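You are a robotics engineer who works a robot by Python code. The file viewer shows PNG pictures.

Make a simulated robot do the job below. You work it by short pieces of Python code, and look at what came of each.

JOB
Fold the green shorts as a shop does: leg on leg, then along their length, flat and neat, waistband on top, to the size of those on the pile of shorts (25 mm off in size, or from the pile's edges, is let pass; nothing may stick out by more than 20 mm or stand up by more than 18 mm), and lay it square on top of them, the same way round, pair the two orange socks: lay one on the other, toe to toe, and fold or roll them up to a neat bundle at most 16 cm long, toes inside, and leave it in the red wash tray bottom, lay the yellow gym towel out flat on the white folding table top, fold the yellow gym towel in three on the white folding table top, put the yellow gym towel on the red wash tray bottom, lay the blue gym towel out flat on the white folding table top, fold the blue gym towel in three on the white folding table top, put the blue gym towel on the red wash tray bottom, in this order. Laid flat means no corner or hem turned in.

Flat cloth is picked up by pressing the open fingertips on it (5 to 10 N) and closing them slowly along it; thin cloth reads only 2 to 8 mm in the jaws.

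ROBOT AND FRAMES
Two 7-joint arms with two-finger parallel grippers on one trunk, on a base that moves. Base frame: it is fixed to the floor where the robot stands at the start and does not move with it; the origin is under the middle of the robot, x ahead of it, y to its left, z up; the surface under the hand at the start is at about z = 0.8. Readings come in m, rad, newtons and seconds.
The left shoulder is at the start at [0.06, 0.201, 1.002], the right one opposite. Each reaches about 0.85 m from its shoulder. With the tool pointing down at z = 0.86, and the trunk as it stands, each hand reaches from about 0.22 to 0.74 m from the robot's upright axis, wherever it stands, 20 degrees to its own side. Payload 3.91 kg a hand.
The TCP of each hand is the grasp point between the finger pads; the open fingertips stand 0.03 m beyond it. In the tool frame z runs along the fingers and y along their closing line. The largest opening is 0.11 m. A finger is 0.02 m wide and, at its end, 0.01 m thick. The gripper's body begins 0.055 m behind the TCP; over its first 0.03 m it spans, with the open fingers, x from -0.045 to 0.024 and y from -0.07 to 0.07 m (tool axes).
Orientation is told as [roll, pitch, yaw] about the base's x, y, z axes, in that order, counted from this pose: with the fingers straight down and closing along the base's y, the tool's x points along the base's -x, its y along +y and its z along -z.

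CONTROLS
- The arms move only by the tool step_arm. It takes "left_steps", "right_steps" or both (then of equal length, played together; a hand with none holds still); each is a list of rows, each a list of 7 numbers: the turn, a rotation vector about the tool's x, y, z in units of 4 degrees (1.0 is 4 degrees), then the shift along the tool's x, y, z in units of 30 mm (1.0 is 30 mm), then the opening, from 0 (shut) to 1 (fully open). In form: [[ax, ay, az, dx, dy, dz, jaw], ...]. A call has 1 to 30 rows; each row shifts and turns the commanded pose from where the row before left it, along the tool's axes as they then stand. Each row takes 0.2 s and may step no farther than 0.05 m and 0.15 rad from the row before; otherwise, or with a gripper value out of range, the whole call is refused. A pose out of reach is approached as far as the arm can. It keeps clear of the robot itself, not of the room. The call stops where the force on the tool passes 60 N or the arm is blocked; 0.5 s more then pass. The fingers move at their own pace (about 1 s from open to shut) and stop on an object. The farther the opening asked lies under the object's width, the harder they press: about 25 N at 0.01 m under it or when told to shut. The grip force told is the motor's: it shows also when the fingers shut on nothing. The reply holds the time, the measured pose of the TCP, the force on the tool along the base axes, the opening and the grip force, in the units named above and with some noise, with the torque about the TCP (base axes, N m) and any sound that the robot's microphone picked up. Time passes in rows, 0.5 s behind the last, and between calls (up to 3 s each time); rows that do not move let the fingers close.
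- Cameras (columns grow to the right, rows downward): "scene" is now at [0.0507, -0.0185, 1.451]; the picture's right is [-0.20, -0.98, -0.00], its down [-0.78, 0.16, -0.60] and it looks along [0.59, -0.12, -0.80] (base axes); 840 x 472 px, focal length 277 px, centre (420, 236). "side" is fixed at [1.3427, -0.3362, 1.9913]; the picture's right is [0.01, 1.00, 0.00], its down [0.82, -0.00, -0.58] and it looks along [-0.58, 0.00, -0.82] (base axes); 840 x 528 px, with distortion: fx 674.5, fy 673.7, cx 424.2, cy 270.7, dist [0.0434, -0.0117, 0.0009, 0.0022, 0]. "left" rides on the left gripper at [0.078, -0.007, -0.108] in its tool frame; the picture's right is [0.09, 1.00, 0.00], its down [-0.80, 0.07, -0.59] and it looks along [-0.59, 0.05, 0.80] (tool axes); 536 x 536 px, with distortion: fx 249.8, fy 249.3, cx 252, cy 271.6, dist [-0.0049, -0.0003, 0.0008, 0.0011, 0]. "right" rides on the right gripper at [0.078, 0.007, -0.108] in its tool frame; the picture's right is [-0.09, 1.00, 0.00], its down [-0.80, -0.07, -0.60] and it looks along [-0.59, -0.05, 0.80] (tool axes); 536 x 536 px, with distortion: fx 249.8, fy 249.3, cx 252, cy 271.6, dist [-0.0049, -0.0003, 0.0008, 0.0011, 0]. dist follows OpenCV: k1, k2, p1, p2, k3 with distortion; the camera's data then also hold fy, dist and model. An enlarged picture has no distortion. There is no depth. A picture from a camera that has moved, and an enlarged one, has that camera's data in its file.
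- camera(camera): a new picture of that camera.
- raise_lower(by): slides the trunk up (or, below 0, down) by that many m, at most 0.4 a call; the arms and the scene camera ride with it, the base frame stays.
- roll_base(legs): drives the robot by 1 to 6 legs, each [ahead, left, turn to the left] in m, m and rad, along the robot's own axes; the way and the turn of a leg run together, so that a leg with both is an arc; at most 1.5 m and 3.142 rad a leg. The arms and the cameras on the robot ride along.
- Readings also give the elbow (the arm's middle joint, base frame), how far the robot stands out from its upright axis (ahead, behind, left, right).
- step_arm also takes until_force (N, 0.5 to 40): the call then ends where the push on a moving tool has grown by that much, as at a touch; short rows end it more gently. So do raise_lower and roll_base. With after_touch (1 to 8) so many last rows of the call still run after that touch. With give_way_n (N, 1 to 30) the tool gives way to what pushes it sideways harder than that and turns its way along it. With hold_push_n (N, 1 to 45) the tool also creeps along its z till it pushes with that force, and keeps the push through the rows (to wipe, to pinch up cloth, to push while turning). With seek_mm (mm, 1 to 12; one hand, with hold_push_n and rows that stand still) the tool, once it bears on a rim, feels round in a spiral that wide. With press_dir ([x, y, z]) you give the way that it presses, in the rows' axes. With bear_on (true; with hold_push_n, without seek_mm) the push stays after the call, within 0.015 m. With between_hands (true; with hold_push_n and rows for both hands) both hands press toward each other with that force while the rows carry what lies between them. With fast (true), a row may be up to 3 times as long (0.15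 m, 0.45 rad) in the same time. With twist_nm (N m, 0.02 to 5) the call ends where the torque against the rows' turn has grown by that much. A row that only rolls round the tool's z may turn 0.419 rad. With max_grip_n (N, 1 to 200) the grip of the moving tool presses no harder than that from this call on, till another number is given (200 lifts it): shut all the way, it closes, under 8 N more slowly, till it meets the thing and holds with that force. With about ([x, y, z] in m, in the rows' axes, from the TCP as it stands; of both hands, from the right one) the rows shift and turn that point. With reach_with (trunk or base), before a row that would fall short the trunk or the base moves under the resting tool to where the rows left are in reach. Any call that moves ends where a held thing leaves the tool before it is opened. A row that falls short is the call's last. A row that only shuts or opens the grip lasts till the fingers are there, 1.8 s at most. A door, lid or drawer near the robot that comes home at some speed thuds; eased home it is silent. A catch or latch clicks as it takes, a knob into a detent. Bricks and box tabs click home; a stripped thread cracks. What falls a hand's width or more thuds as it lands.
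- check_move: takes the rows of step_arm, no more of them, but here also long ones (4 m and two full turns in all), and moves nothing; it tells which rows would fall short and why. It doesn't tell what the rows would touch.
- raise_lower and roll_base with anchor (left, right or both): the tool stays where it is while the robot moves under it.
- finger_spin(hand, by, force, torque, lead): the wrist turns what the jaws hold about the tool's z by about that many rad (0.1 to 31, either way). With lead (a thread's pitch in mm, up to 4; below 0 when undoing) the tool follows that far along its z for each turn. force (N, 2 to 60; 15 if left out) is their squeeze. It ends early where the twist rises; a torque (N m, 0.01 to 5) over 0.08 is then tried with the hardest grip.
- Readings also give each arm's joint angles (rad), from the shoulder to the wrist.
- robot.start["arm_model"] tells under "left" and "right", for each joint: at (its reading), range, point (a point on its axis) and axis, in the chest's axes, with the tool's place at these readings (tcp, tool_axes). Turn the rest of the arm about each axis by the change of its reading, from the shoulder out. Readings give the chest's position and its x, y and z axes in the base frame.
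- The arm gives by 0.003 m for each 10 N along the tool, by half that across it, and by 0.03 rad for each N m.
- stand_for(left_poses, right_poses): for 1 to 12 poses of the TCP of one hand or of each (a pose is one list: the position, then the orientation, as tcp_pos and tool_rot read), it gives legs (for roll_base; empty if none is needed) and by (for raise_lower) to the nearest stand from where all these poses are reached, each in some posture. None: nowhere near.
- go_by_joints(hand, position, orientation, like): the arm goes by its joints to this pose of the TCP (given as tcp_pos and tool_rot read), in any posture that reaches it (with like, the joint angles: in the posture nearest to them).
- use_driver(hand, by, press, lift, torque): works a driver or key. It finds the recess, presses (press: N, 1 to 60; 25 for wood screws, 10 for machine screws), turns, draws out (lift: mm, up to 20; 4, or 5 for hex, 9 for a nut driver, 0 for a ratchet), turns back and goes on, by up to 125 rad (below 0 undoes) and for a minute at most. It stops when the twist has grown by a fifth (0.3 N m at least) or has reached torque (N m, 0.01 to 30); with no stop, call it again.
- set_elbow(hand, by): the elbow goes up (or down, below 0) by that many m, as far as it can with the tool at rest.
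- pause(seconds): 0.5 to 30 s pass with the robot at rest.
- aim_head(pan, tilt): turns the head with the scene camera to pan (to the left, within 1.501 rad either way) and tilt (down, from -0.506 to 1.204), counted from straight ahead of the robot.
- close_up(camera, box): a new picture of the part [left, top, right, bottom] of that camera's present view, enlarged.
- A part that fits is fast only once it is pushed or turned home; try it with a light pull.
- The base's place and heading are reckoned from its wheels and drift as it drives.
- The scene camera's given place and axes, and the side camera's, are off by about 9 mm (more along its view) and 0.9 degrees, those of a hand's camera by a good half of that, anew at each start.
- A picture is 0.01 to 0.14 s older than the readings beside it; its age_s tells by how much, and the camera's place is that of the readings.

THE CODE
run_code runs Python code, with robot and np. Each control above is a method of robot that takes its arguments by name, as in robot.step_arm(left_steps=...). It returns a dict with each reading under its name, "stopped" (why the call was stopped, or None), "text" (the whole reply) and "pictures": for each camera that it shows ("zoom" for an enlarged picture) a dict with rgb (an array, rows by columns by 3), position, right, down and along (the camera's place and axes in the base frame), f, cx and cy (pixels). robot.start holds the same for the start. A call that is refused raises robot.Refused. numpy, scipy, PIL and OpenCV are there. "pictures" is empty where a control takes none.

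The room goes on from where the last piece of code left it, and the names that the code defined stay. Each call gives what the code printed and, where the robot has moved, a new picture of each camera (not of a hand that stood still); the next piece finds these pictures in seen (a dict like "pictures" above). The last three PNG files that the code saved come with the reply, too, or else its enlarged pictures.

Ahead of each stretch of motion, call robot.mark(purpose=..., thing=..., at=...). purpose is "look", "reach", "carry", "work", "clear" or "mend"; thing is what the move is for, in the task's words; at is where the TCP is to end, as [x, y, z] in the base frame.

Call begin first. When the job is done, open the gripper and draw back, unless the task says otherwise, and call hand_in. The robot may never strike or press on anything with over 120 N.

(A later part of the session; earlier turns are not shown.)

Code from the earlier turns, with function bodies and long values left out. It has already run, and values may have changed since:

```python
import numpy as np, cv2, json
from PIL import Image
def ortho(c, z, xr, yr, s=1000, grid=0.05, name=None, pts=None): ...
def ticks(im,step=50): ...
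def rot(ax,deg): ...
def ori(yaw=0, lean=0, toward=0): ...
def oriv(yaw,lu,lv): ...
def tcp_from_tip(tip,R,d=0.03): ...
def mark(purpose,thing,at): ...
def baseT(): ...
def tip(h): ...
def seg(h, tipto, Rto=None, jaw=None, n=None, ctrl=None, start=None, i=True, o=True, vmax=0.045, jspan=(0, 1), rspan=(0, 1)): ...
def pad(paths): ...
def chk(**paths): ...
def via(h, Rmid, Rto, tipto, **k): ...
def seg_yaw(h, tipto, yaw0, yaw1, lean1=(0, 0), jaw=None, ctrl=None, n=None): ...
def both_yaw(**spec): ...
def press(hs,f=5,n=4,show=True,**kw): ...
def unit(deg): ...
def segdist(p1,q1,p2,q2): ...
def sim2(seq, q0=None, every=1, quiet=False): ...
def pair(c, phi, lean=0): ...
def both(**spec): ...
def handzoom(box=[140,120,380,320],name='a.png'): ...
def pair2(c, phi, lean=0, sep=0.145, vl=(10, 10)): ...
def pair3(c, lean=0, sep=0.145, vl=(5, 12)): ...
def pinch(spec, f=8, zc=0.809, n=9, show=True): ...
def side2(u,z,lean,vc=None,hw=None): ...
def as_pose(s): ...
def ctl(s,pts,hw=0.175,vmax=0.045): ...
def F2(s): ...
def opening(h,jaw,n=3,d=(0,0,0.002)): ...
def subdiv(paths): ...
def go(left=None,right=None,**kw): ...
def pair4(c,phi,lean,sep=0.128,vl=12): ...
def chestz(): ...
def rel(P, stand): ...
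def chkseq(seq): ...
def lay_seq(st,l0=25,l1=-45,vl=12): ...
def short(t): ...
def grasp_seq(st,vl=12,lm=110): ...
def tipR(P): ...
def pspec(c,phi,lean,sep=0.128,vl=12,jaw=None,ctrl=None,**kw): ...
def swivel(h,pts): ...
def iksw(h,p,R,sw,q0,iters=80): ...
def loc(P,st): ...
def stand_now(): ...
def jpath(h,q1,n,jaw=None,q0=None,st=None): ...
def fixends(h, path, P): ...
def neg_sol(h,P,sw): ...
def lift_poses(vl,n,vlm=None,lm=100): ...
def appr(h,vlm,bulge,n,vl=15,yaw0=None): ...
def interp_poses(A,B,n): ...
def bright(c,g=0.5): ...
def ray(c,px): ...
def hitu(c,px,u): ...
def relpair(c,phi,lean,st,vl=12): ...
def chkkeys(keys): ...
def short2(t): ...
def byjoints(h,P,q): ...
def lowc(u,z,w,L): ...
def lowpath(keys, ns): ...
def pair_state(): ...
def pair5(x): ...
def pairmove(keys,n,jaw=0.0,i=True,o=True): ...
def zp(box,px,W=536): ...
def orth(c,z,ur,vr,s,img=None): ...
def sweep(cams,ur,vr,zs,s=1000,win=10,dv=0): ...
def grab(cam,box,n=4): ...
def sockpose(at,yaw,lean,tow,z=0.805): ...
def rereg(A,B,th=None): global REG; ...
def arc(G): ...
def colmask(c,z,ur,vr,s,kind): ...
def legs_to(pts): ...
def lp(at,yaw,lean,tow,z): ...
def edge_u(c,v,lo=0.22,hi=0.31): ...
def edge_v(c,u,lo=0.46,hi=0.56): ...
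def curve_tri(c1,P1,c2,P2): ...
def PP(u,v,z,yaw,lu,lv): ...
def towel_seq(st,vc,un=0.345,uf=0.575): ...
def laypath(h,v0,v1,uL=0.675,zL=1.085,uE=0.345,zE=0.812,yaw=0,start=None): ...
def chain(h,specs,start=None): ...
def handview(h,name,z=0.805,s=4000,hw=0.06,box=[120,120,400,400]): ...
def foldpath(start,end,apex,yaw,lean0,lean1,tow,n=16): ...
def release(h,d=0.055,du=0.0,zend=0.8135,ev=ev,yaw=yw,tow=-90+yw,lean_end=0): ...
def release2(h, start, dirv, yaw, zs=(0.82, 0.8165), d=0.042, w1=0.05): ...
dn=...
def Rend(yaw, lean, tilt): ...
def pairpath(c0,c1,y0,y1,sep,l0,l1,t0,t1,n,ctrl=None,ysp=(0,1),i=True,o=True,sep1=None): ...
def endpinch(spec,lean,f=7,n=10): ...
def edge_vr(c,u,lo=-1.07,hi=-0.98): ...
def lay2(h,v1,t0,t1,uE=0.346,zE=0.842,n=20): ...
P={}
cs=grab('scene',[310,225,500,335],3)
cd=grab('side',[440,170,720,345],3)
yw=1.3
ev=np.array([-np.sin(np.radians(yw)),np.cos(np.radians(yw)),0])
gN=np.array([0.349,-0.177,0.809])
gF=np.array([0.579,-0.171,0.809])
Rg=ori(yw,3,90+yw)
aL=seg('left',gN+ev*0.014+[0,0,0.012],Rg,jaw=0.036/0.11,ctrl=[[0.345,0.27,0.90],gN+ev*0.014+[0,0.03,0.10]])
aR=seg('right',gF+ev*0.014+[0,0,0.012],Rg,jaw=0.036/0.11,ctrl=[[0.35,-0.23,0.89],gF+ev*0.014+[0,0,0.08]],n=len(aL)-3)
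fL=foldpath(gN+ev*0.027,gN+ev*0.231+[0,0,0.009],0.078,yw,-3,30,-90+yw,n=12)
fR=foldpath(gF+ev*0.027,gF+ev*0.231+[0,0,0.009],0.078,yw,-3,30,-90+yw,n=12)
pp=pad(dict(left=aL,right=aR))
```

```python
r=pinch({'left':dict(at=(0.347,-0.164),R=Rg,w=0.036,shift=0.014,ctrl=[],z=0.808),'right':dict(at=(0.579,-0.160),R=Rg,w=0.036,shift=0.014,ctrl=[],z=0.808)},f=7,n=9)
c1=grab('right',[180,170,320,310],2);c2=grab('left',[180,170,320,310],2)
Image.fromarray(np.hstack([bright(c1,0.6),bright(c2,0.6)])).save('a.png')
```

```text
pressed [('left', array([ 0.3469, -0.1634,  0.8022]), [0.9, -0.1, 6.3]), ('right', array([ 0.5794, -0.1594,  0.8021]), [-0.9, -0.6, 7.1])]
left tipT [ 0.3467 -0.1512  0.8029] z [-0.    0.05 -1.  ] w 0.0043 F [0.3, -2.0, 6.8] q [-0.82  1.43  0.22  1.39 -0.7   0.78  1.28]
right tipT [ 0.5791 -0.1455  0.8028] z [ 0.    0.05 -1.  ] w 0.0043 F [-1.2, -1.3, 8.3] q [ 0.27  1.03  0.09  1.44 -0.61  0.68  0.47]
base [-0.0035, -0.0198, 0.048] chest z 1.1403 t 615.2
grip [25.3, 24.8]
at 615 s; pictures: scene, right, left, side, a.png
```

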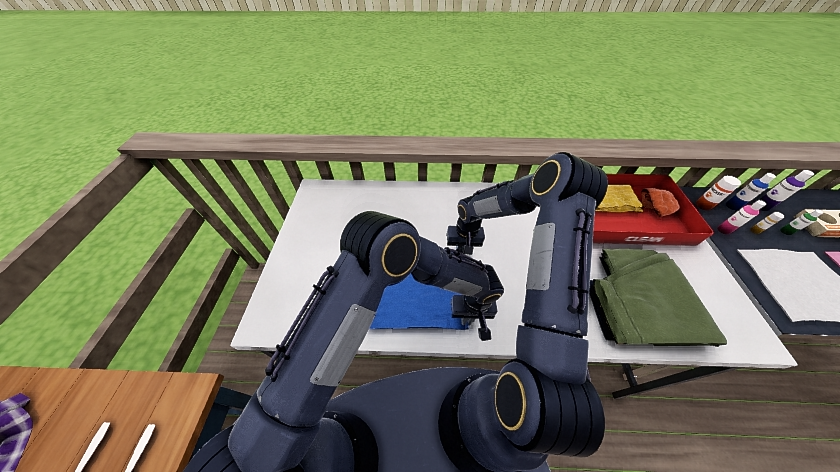

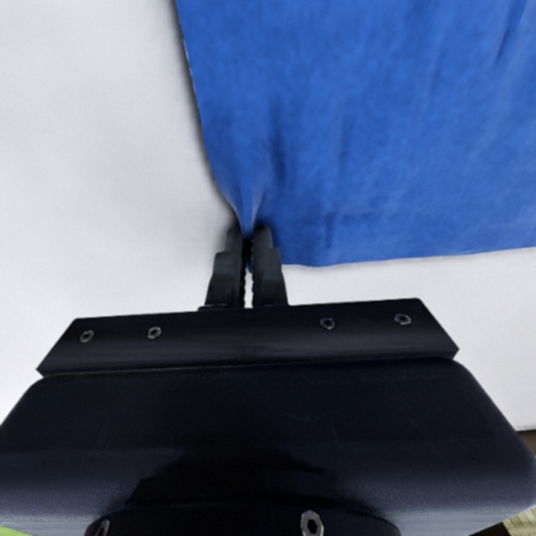

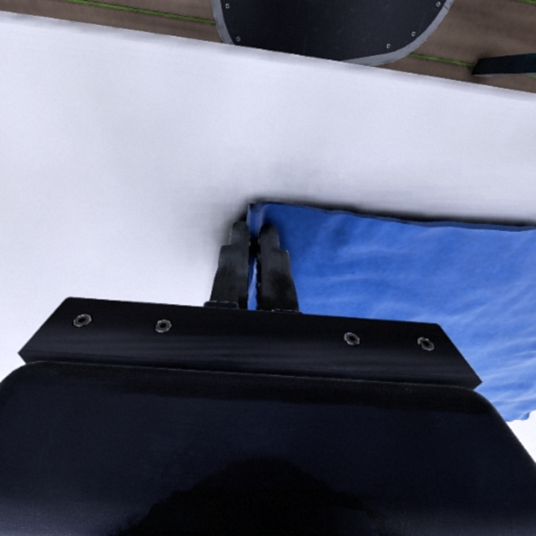

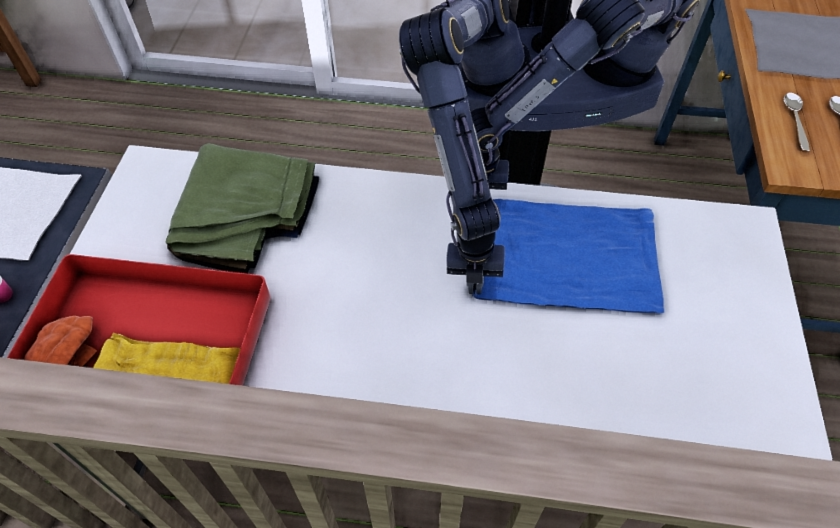

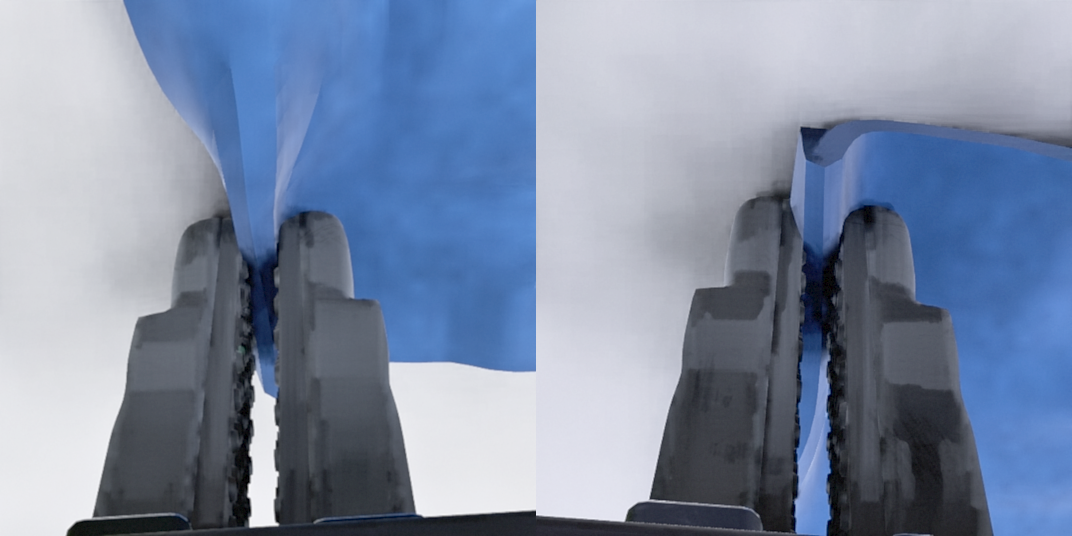

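```python
tL,tR=tip('left'),tip('right')
eL=np.array([0.344,tL[1]+0.202,0.819]);eR=np.array([0.583,tR[1]+0.202,0.819])
mark('work','fold the blue gym towel in three: right third',eL+[0,0.07,0.027])
fL=foldpath(tL,eL,0.078,yw,-3,30,-90+yw,n=17);fR=foldpath(tR,eR,0.078,yw,-3,30,-90+yw,n=17)
fL+=[fL[-1]];fR+=[fR[-1]]
fL+=release2('left',fL[-1],ev,yw,zs=(0.819,0.8145));fR+=release2('right',fR[-1],ev,yw,zs=(0.819,0.8145))
r=go(left=fL,right=fR)
c3=grab('side',[480,170,720,320],3);cs=grab('scene',[320,230,490,335],3)
ortho(cs,0.809,(0.29,0.66),(-0.14,0.30),1800,name='a.png');ortho(c3,0.809,(0.29,0.66),(-0.14,0.30),1800,name='b.png');
```

```text
left tipT [0.3414 0.1232 0.8119] z [-0.  0. -1.] w 0.05 F [0.6, -0.3, 0.7] q [-0.4   1.03 -0.08  2.   -0.87  0.35  0.99]
right tipT [0.5808 0.1271 0.8119] z [-0. -0. -1.] w 0.0504 F [-0.8, 0.4, 1.2] q [-0.23  1.42  0.13  0.89 -0.56  1.01  0.82]
base [-0.0035, -0.0197, 0.048] chest z 1.1397 t 627.0
  left miss mm [-1.   2.5 -2.6] deg 0.4
  right miss mm [-0.5  0.8 -2.6] deg 0.2
at 627 s; pictures: scene, right, left, side, a.png, b.png
```

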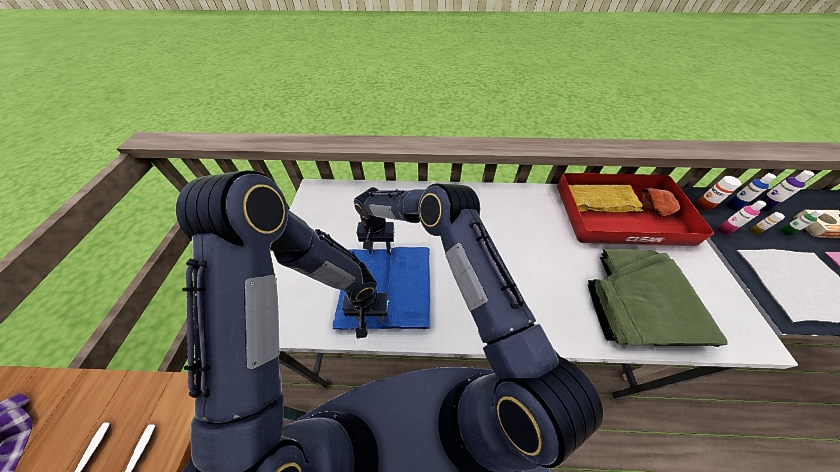

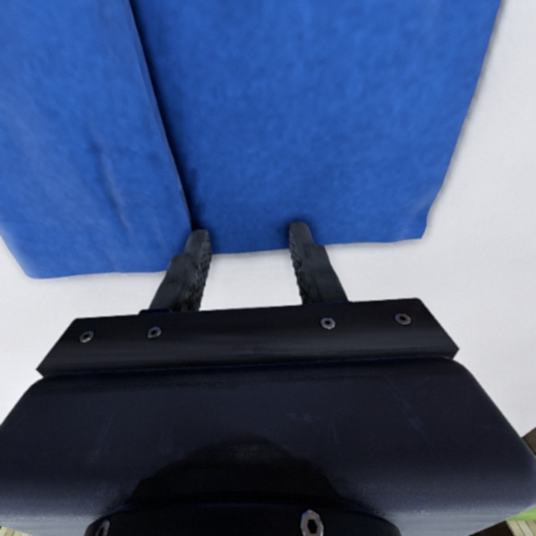

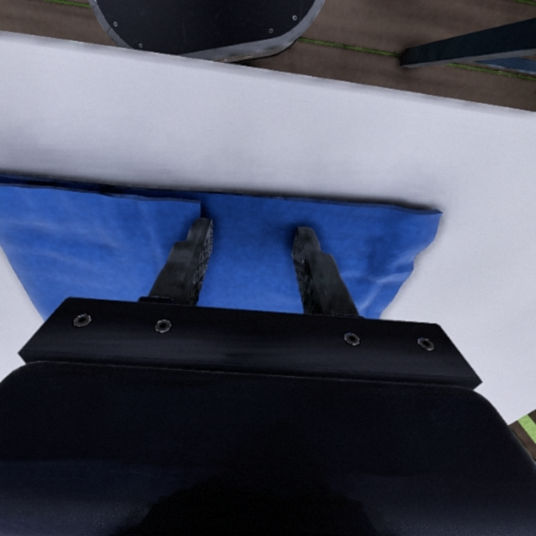

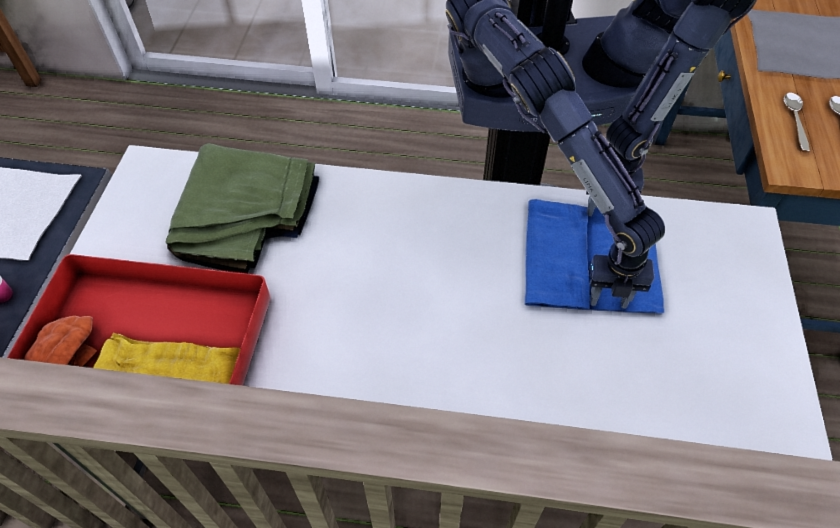

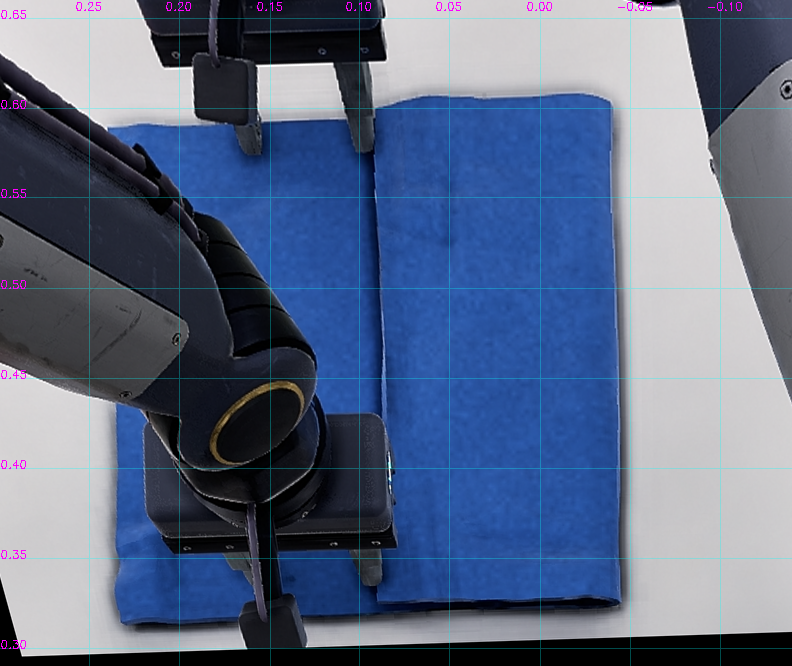

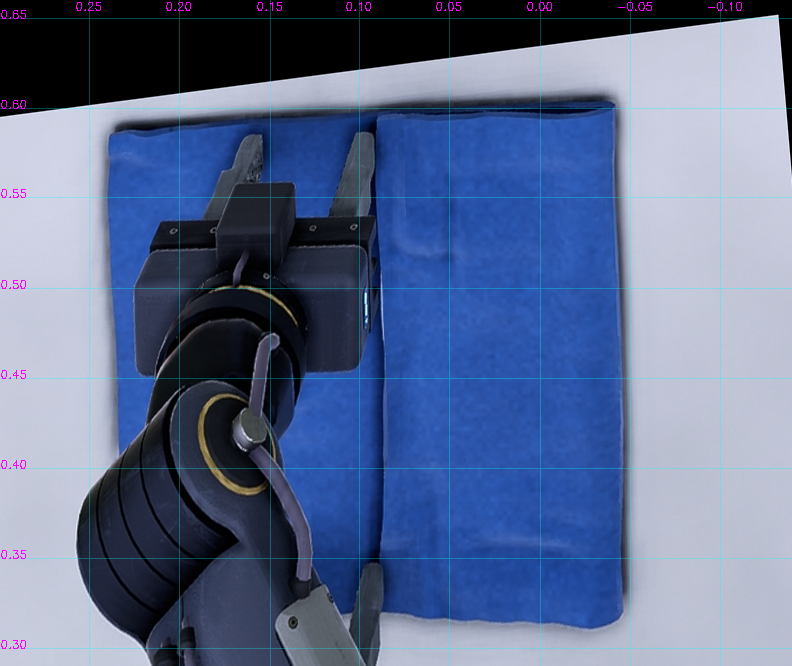

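```python
gN2=np.array([0.337,0.233,0.809]);gF2=np.array([0.567,0.239,0.809])
Rg2=ori(yw,3,-90+yw);RgF=oriv(yw,4,-3)
tl=gN2-ev*0.014+[0,0,0.012];tr=gF2-ev*0.014+[0,0,0.012]
aL=seg('left',tl,Rg2,jaw=0.036/0.11,ctrl=[tl+[0,-0.04,0.025]],n=6);aR=seg('right',tr,RgF,jaw=0.036/0.11,ctrl=[tr+[0,-0.04,0.025]],n=6)
chk(left=aL+dn(aL),right=aR+dn(aR))
mark('reach','left corners of the blue gym towel',tl+[0,0,0.015])
r=go(left=aL,right=aR)
handview('left','a.png');handview('right','b.png');
c3=grab('side',[510,180,690,325],3);Image.fromarray(bright(c3,0.6)).save('c.png')
```

```text
7 rows: every row is in reach
left tipT [0.3371 0.2194 0.821 ] z [ 0.   -0.05 -1.  ] w 0.0371 F [0.9, -0.5, 0.2] q [-0.03  0.89 -0.01  2.03 -0.92  0.38  0.69]
right tipT [0.5671 0.2252 0.8215] z [ 0.07 -0.05 -1.  ] w 0.0367 F [-0.5, 0.2, 0.8] q [-0.44  1.64  0.11  0.49 -0.55  1.2   0.9 ]
base [-0.0035, -0.0198, 0.048] chest z 1.1404 t 628.8
  left miss mm [-0.2  0.3  0. ] deg 0.2
  right miss mm [-0.2  0.1  0.5] deg 0.2
at 629 s; pictures: scene, right, left, side, a.png, b.png, c.png
```

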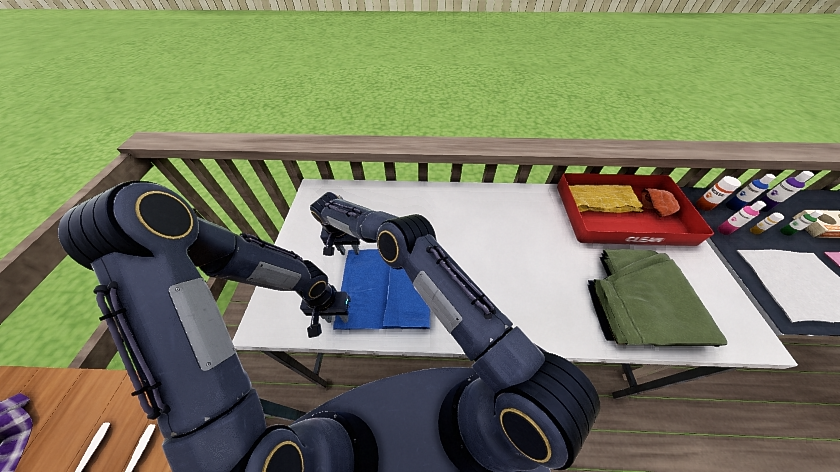

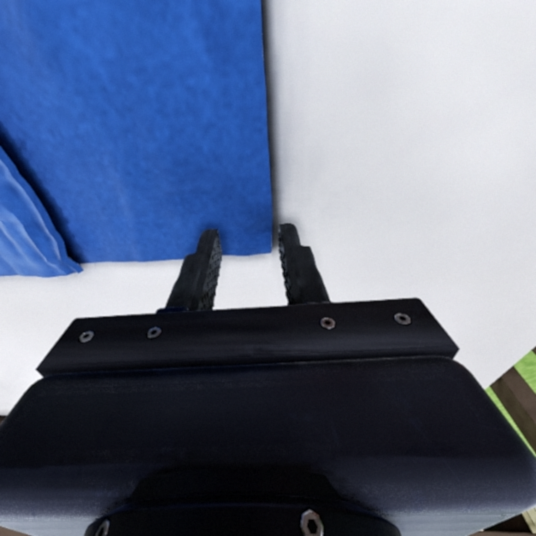

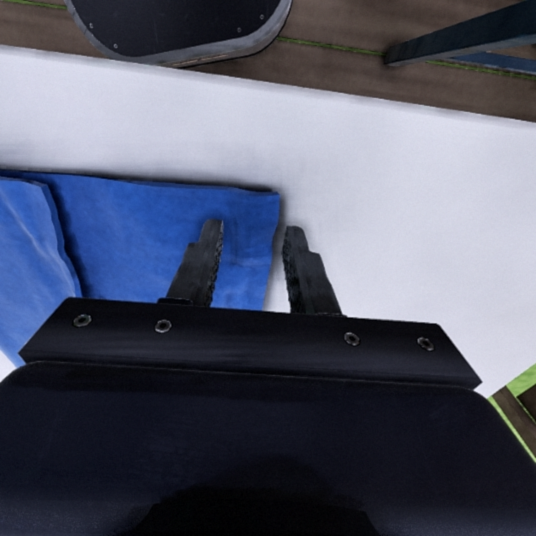

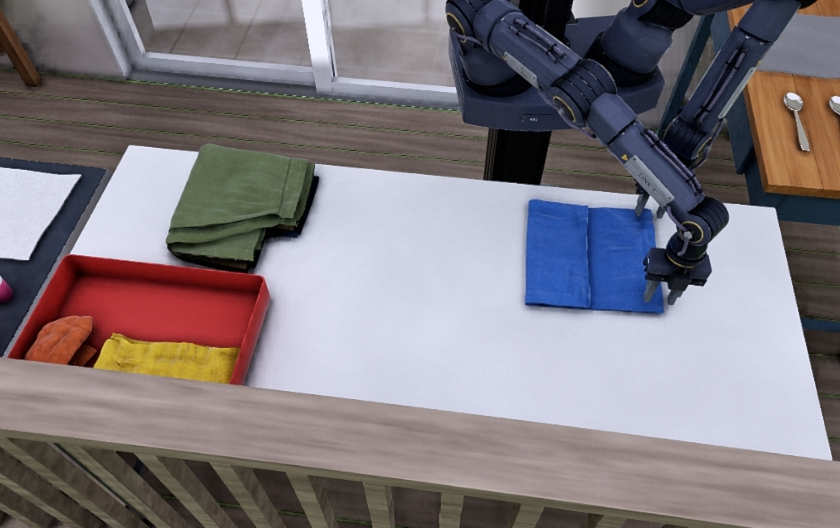

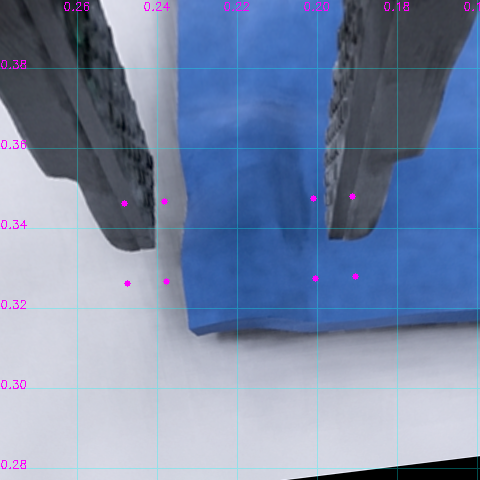

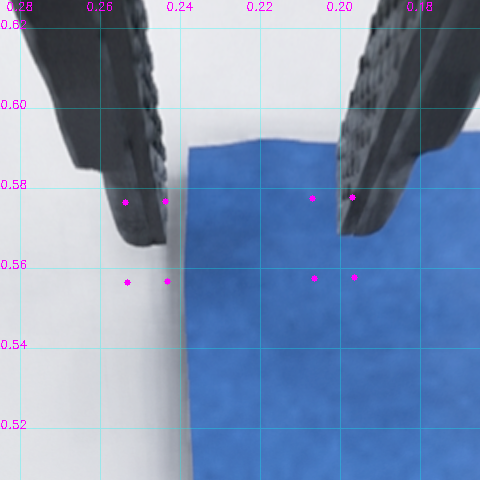

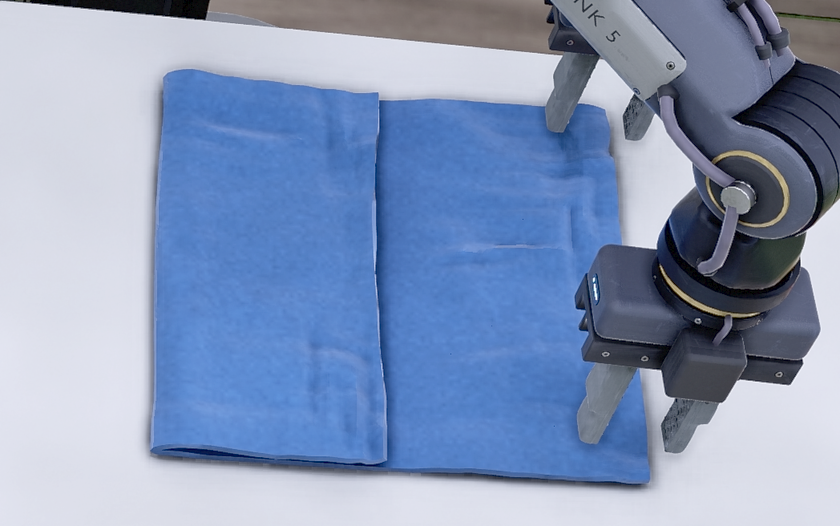

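```python
r=pinch({'left':dict(at=(0.336,0.2185),R=Rg2,w=0.036,shift=-0.014,ctrl=[],z=0.808),'right':dict(at=(0.568,0.224),R=RgF,w=0.036,shift=-0.014,ctrl=[],z=0.808)},f=7,n=9)
c1=grab('right',[180,170,320,310],2);c2=grab('left',[180,170,320,310],2)
Image.fromarray(np.hstack([bright(c1,0.6),bright(c2,0.6)])).save('a.png')
c3=grab('side',[480,170,720,320],3);ortho(c3,0.809,(0.29,0.66),(-0.14,0.30),1800,name='b.png');
tL,tR=tip('left'),tip('right')
eL=np.array([0.345,0.003,0.824]);eR=np.array([0.582,0.007,0.824])
fL=foldpath(tL,eL,0.080,yw,-3,30,90+yw,n=17);fR=foldpath(tR,eR,0.080,yw,-3,30,90+yw,n=17)
fR=[(tcp_from_tip(p+Q[:,2]*0.03,rot([0,-1,0],4*(1-(i+1)/17))@Q),rot([0,-1,0],4*(1-(i+1)/17))@Q,j) for i,(p,Q,j) in enumerate(fR)]
chk(left=fL+release2('left',fL[-1],-ev,yw,zs=(0.826,0.821)),right=fR+release2('right',fR[-1],-ev,yw,zs=(0.826,0.821)))
```

```text
pressed [('left', array([0.336 , 0.218 , 0.8019]), [0.8, 0.8, 7.2]), ('right', array([0.5689, 0.2238, 0.8023]), [0.0, 0.4, 6.6])]
left tipT [0.3364 0.204  0.8028] z [ 0.01 -0.05 -1.  ] w 0.0043 F [1.5, 0.8, 6.3] q [-0.11  0.96 -0.07  2.03 -0.94  0.3   0.76]
right tipT [0.5693 0.2106 0.8031] z [ 0.08 -0.05 -1.  ] w 0.0043 F [0.0, 2.0, 7.9] q [-0.41  1.63  0.09  0.56 -0.56  1.13  0.9 ]
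base [-0.0035, -0.0197, 0.048] chest z 1.1405 t 634.2
grip [25.0, 25.4]
27 rows: every row is in reach
at 634 s; pictures: scene, right, left, side, a.png, b.png
```

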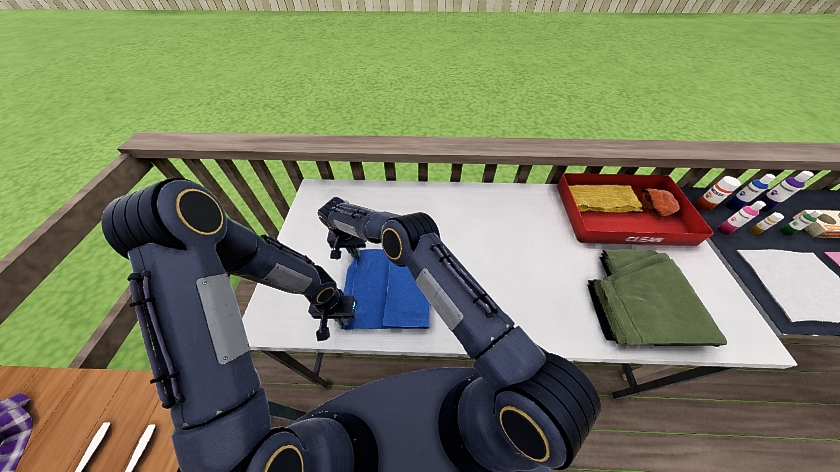

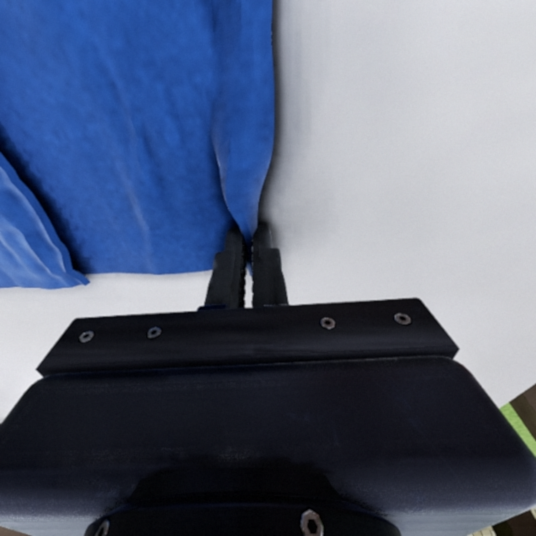

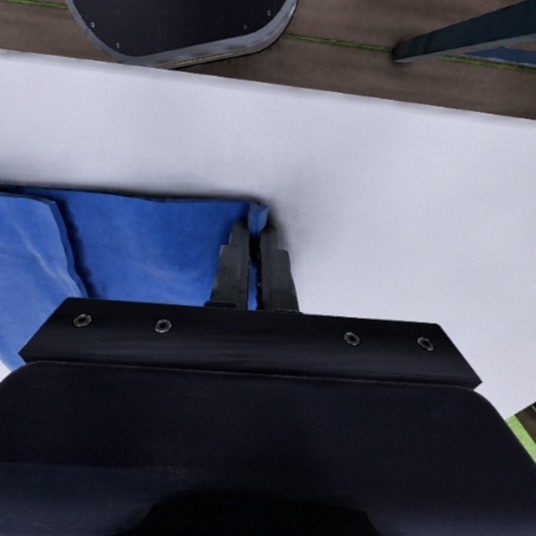

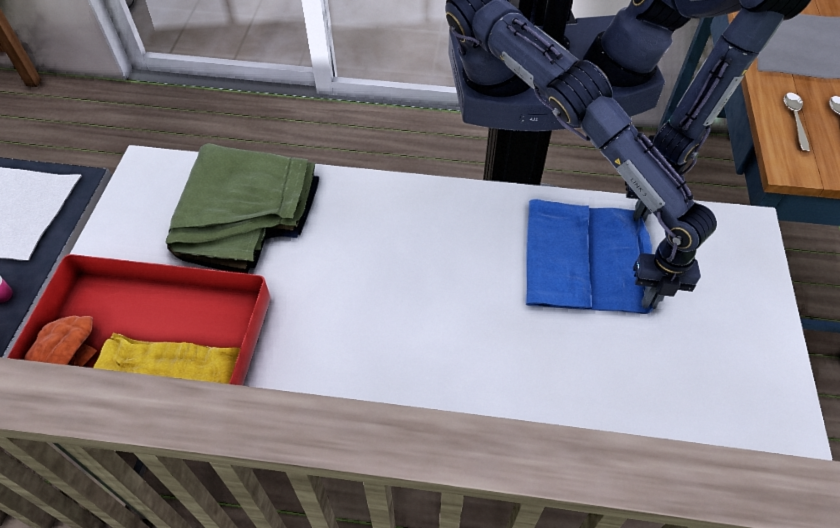

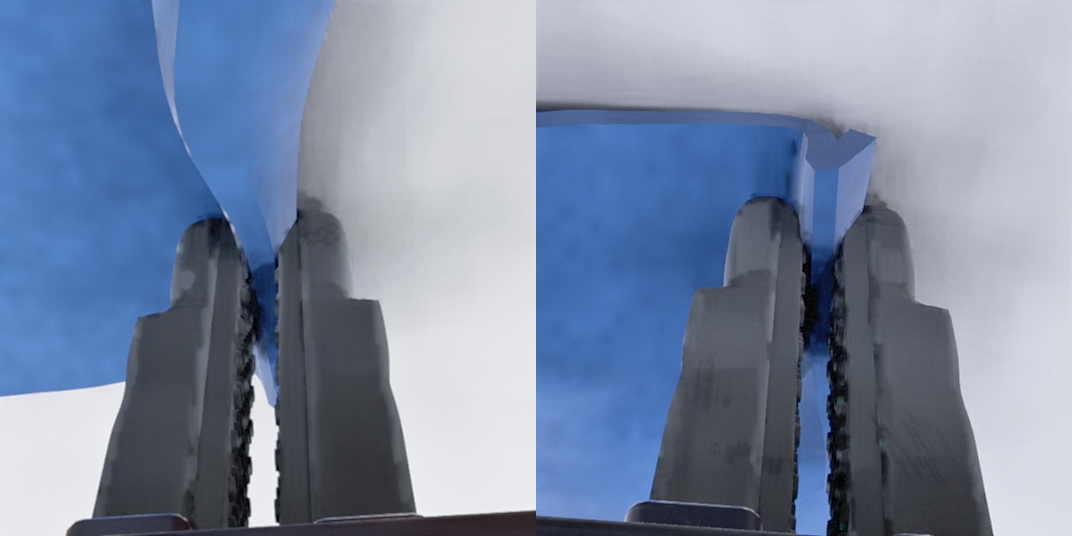

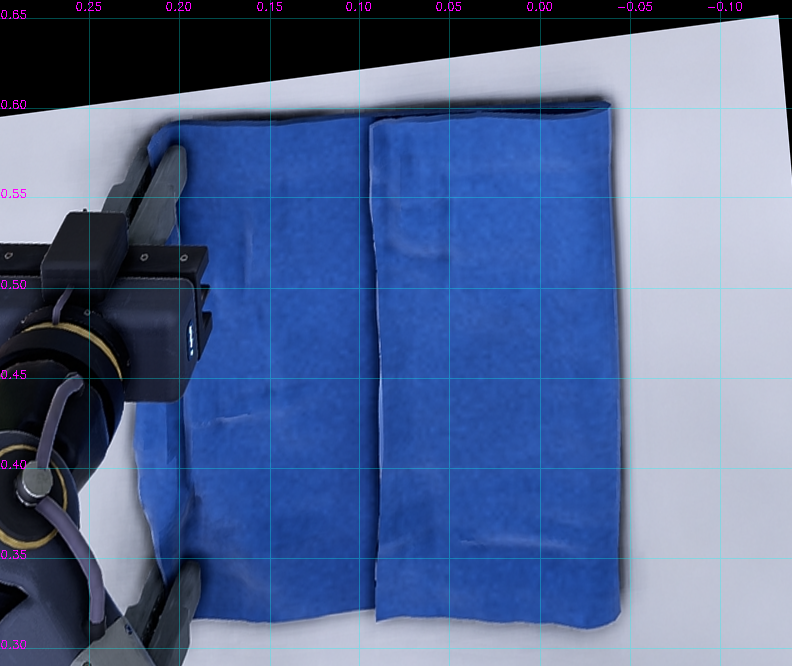

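```python
eL=np.array([0.345,0.006,0.824]);eR=np.array([0.581,0.012,0.824])
fL=foldpath(tL,eL,0.080,yw,-3,30,90+yw,n=17);fR=foldpath(tR,eR,0.080,yw,-3,30,90+yw,n=17)
fR=[(tcp_from_tip(p+Q[:,2]*0.03,rot([0,-1,0],4*(1-(i+1)/17))@Q),rot([0,-1,0],4*(1-(i+1)/17))@Q,j) for i,(p,Q,j) in enumerate(fR)]
fL+=[fL[-1]];fR+=[fR[-1]]
fL+=release2('left',fL[-1],-ev,yw,zs=(0.826,0.8215));fR+=release2('right',fR[-1],-ev,yw,zs=(0.826,0.8215))
mark('work','fold the blue gym towel in three: left third',fL[-1][0])
r=go(left=fL,right=fR)
c3=grab('side',[480,170,720,320],3);cs=grab('scene',[320,230,490,335],3)
ortho(cs,0.812,(0.29,0.66),(-0.14,0.20),1800,name='a.png');ortho(c3,0.812,(0.29,0.66),(-0.14,0.20),1800,name='b.png');
ca=grab('side',[518,278,602,330],4);Image.fromarray(bright(ca,0.6)).save('c.png')
```

```text
left tipT [ 0.3473 -0.0641  0.8198] z [-0. -0. -1.] w 0.0504 F [0.4, 0.0, 0.6] q [-0.68  1.24  0.15  1.69 -0.74  0.6   1.23]
right tipT [ 0.582  -0.0597  0.8195] z [-0. -0. -1.] w 0.0504 F [-0.3, 0.3, 0.4] q [ 0.03  1.1   0.03  1.36 -0.56  0.76  0.63]
base [-0.0035, -0.0197, 0.048] chest z 1.14 t 645.9
  left miss mm [ 0.8 -0.2 -1.7] deg 0.3
  right miss mm [-0.5 -1.7 -2. ] deg 0.3
at 646 s; pictures: scene, right, left, side, a.png, b.png, c.png
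```

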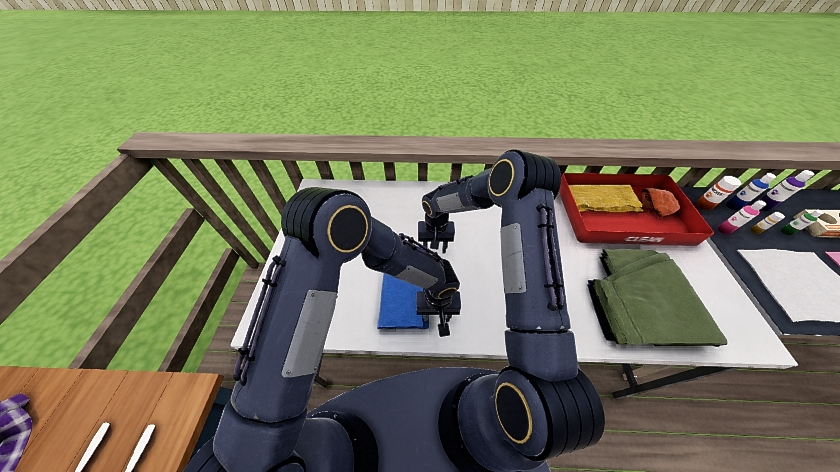

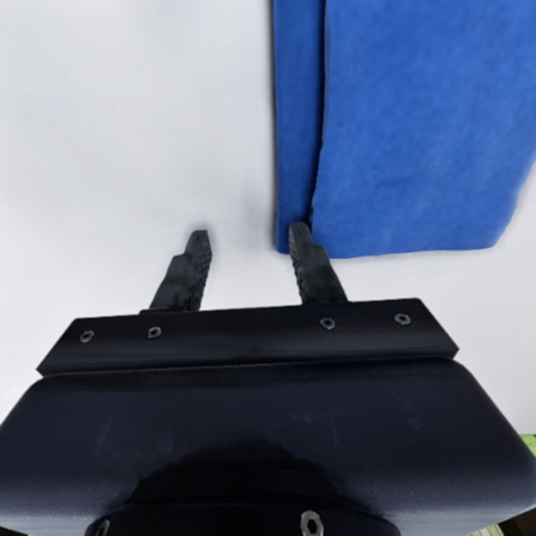

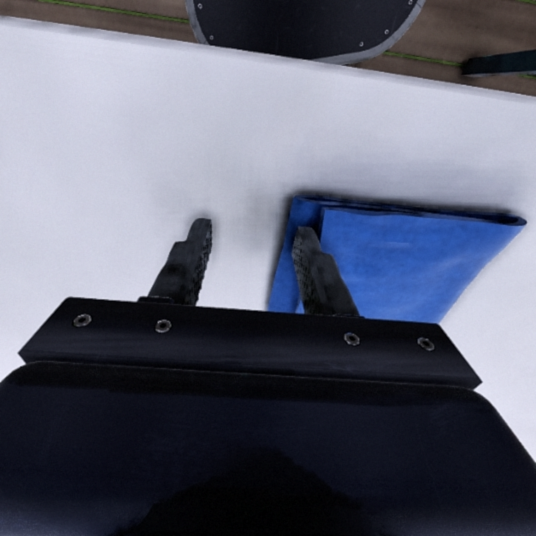

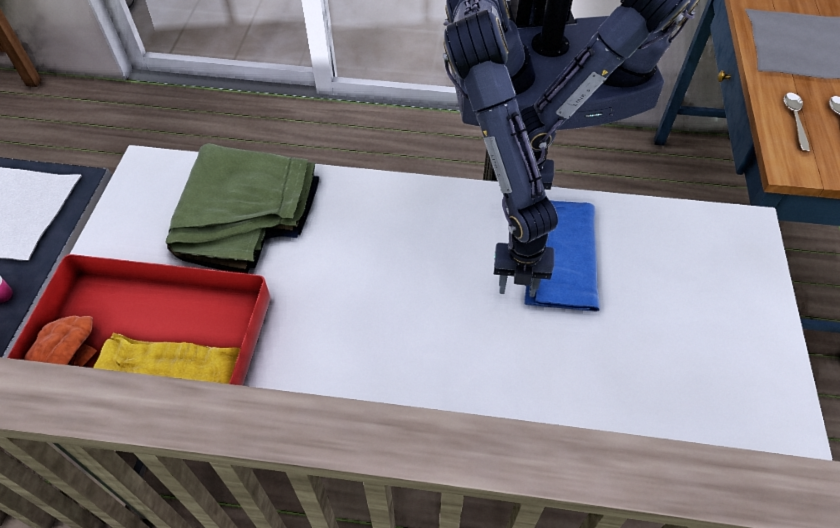

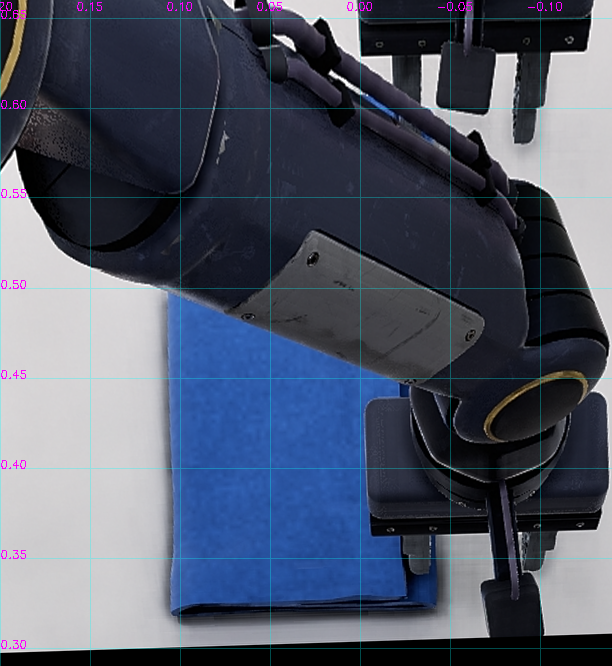

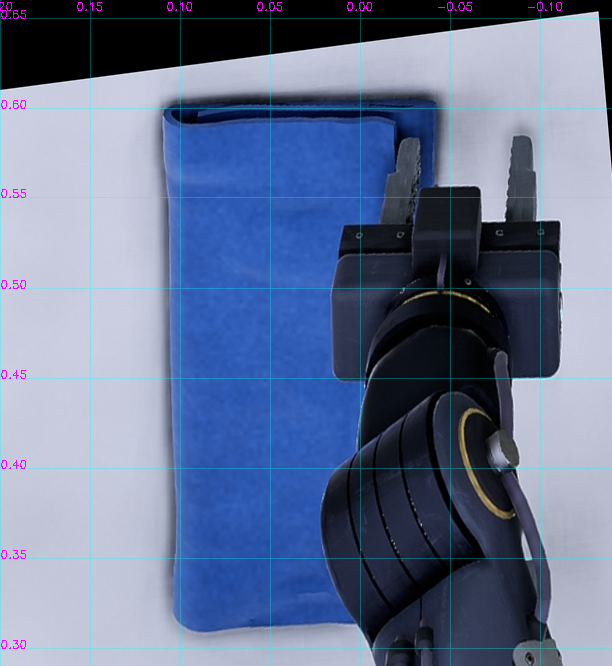

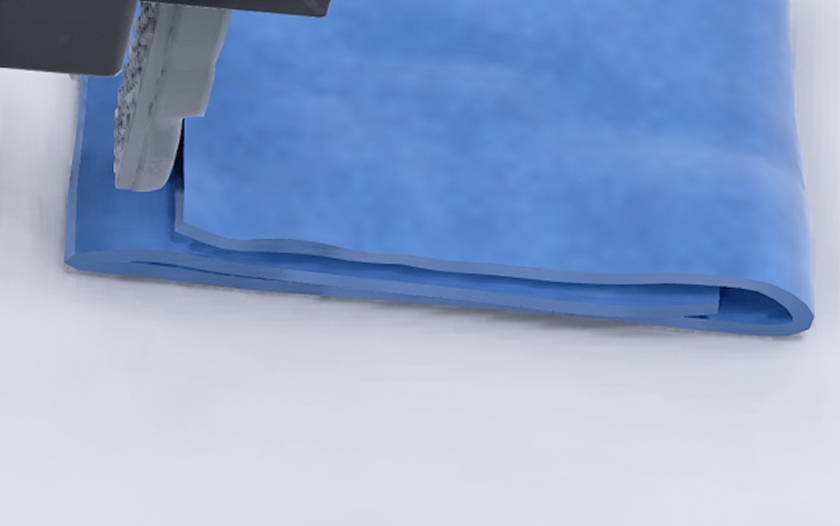

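```python
yp=91.0
RL=Rend(yp,15,-6);RR=Rend(yp,15,6)
gl=np.array([0.345,0.031,0.833]);gr=np.array([0.580,0.035,0.833])
A=both(left=dict(tipto=gl,Rto=RL,jaw=0.5,ctrl=[[0.345,-0.075,0.865],gl+[0,-0.02,0.04]]),right=dict(tipto=gr,Rto=RR,jaw=0.5,ctrl=[[0.585,-0.07,0.865],gr+[0,-0.02,0.04]]))
chk(**A)
bu,bv,bh=baseT();c1_=np.array([bu,bv,0.975])+rot([0,0,1],bh)@[0.56,0,0]
B=pairpath([0.462,0.033,0.81],c1_,yp,bh,0.193,15,15,-6,2,16,ctrl=[[0.462,0.033,0.95]],ysp=(0.22,1))
chk(left=A['left'][1::2]+B['left'],right=A['right'][1::2]+B['right'])
for bu_ in(0.0,0.02):
    st=(bu_,-0.72,0,1.141)
    print(short2(chkseq([(st,PP(0.70,-0.625,0.95,0,15,0),PP(0.70,-0.815,0.95,0,15,0)),(st,PP(0.725,-0.625,0.815,0,15,6),PP(0.725,-0.815,0.815,0,15,-6))]))[:200])
```

```text
16 rows: every row is in reach
24 rows: every row is in reach
every row is in reach
every row is in reach
at 646 s; pictures: scene, side
```

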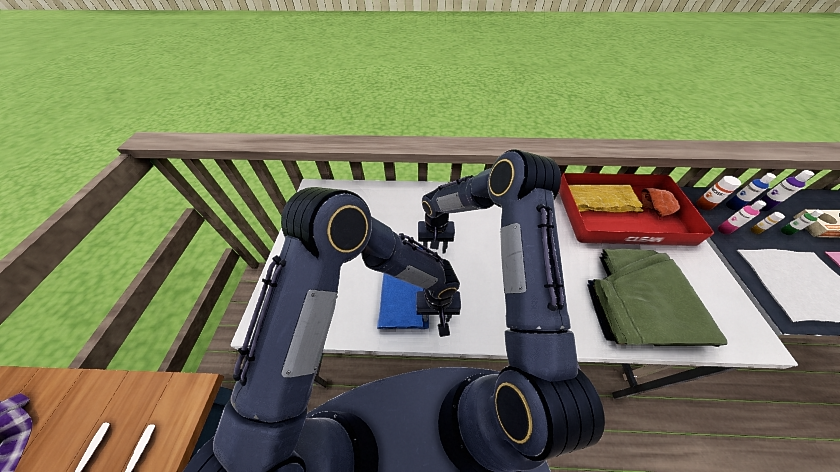

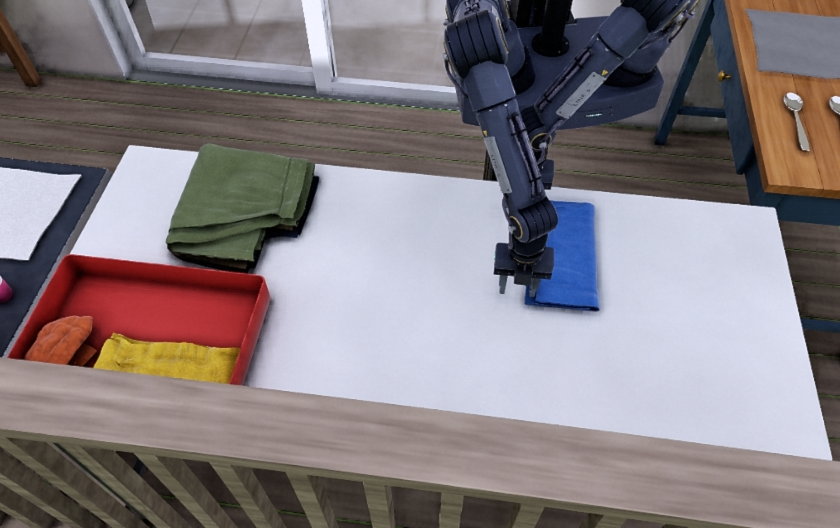

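```python
mark('reach','ends of the folded blue gym towel',gl+[0,-0.008,0.029])
r=go(**A)
handview('left','a.png',z=0.808,hw=0.08,s=3200);handview('right','b.png',z=0.808,hw=0.08,s=3200);
```

```text
left tipT [0.3448 0.0306 0.833 ] z [ 0.1   0.26 -0.96] w 0.0533 F [0.6, -0.2, 0.4] q [-1.08  1.22 -0.37  1.85 -0.3   0.48  2.48]
right tipT [0.5796 0.035  0.8329] z [-0.12  0.26 -0.96] w 0.0533 F [-0.7, 0.1, 0.4] q [ 0.25  1.25  0.54  1.19 -0.74  0.95 -0.89]
base [-0.0035, -0.0197, 0.048] chest z 1.1401 t 649.6
  left miss mm [-0.1 -0.4 -0. ] deg 0.3
  right miss mm [-0.2 -0.2 -0.1] deg 0.6
at 650 s; pictures: scene, right, left, side, a.png, b.png
```

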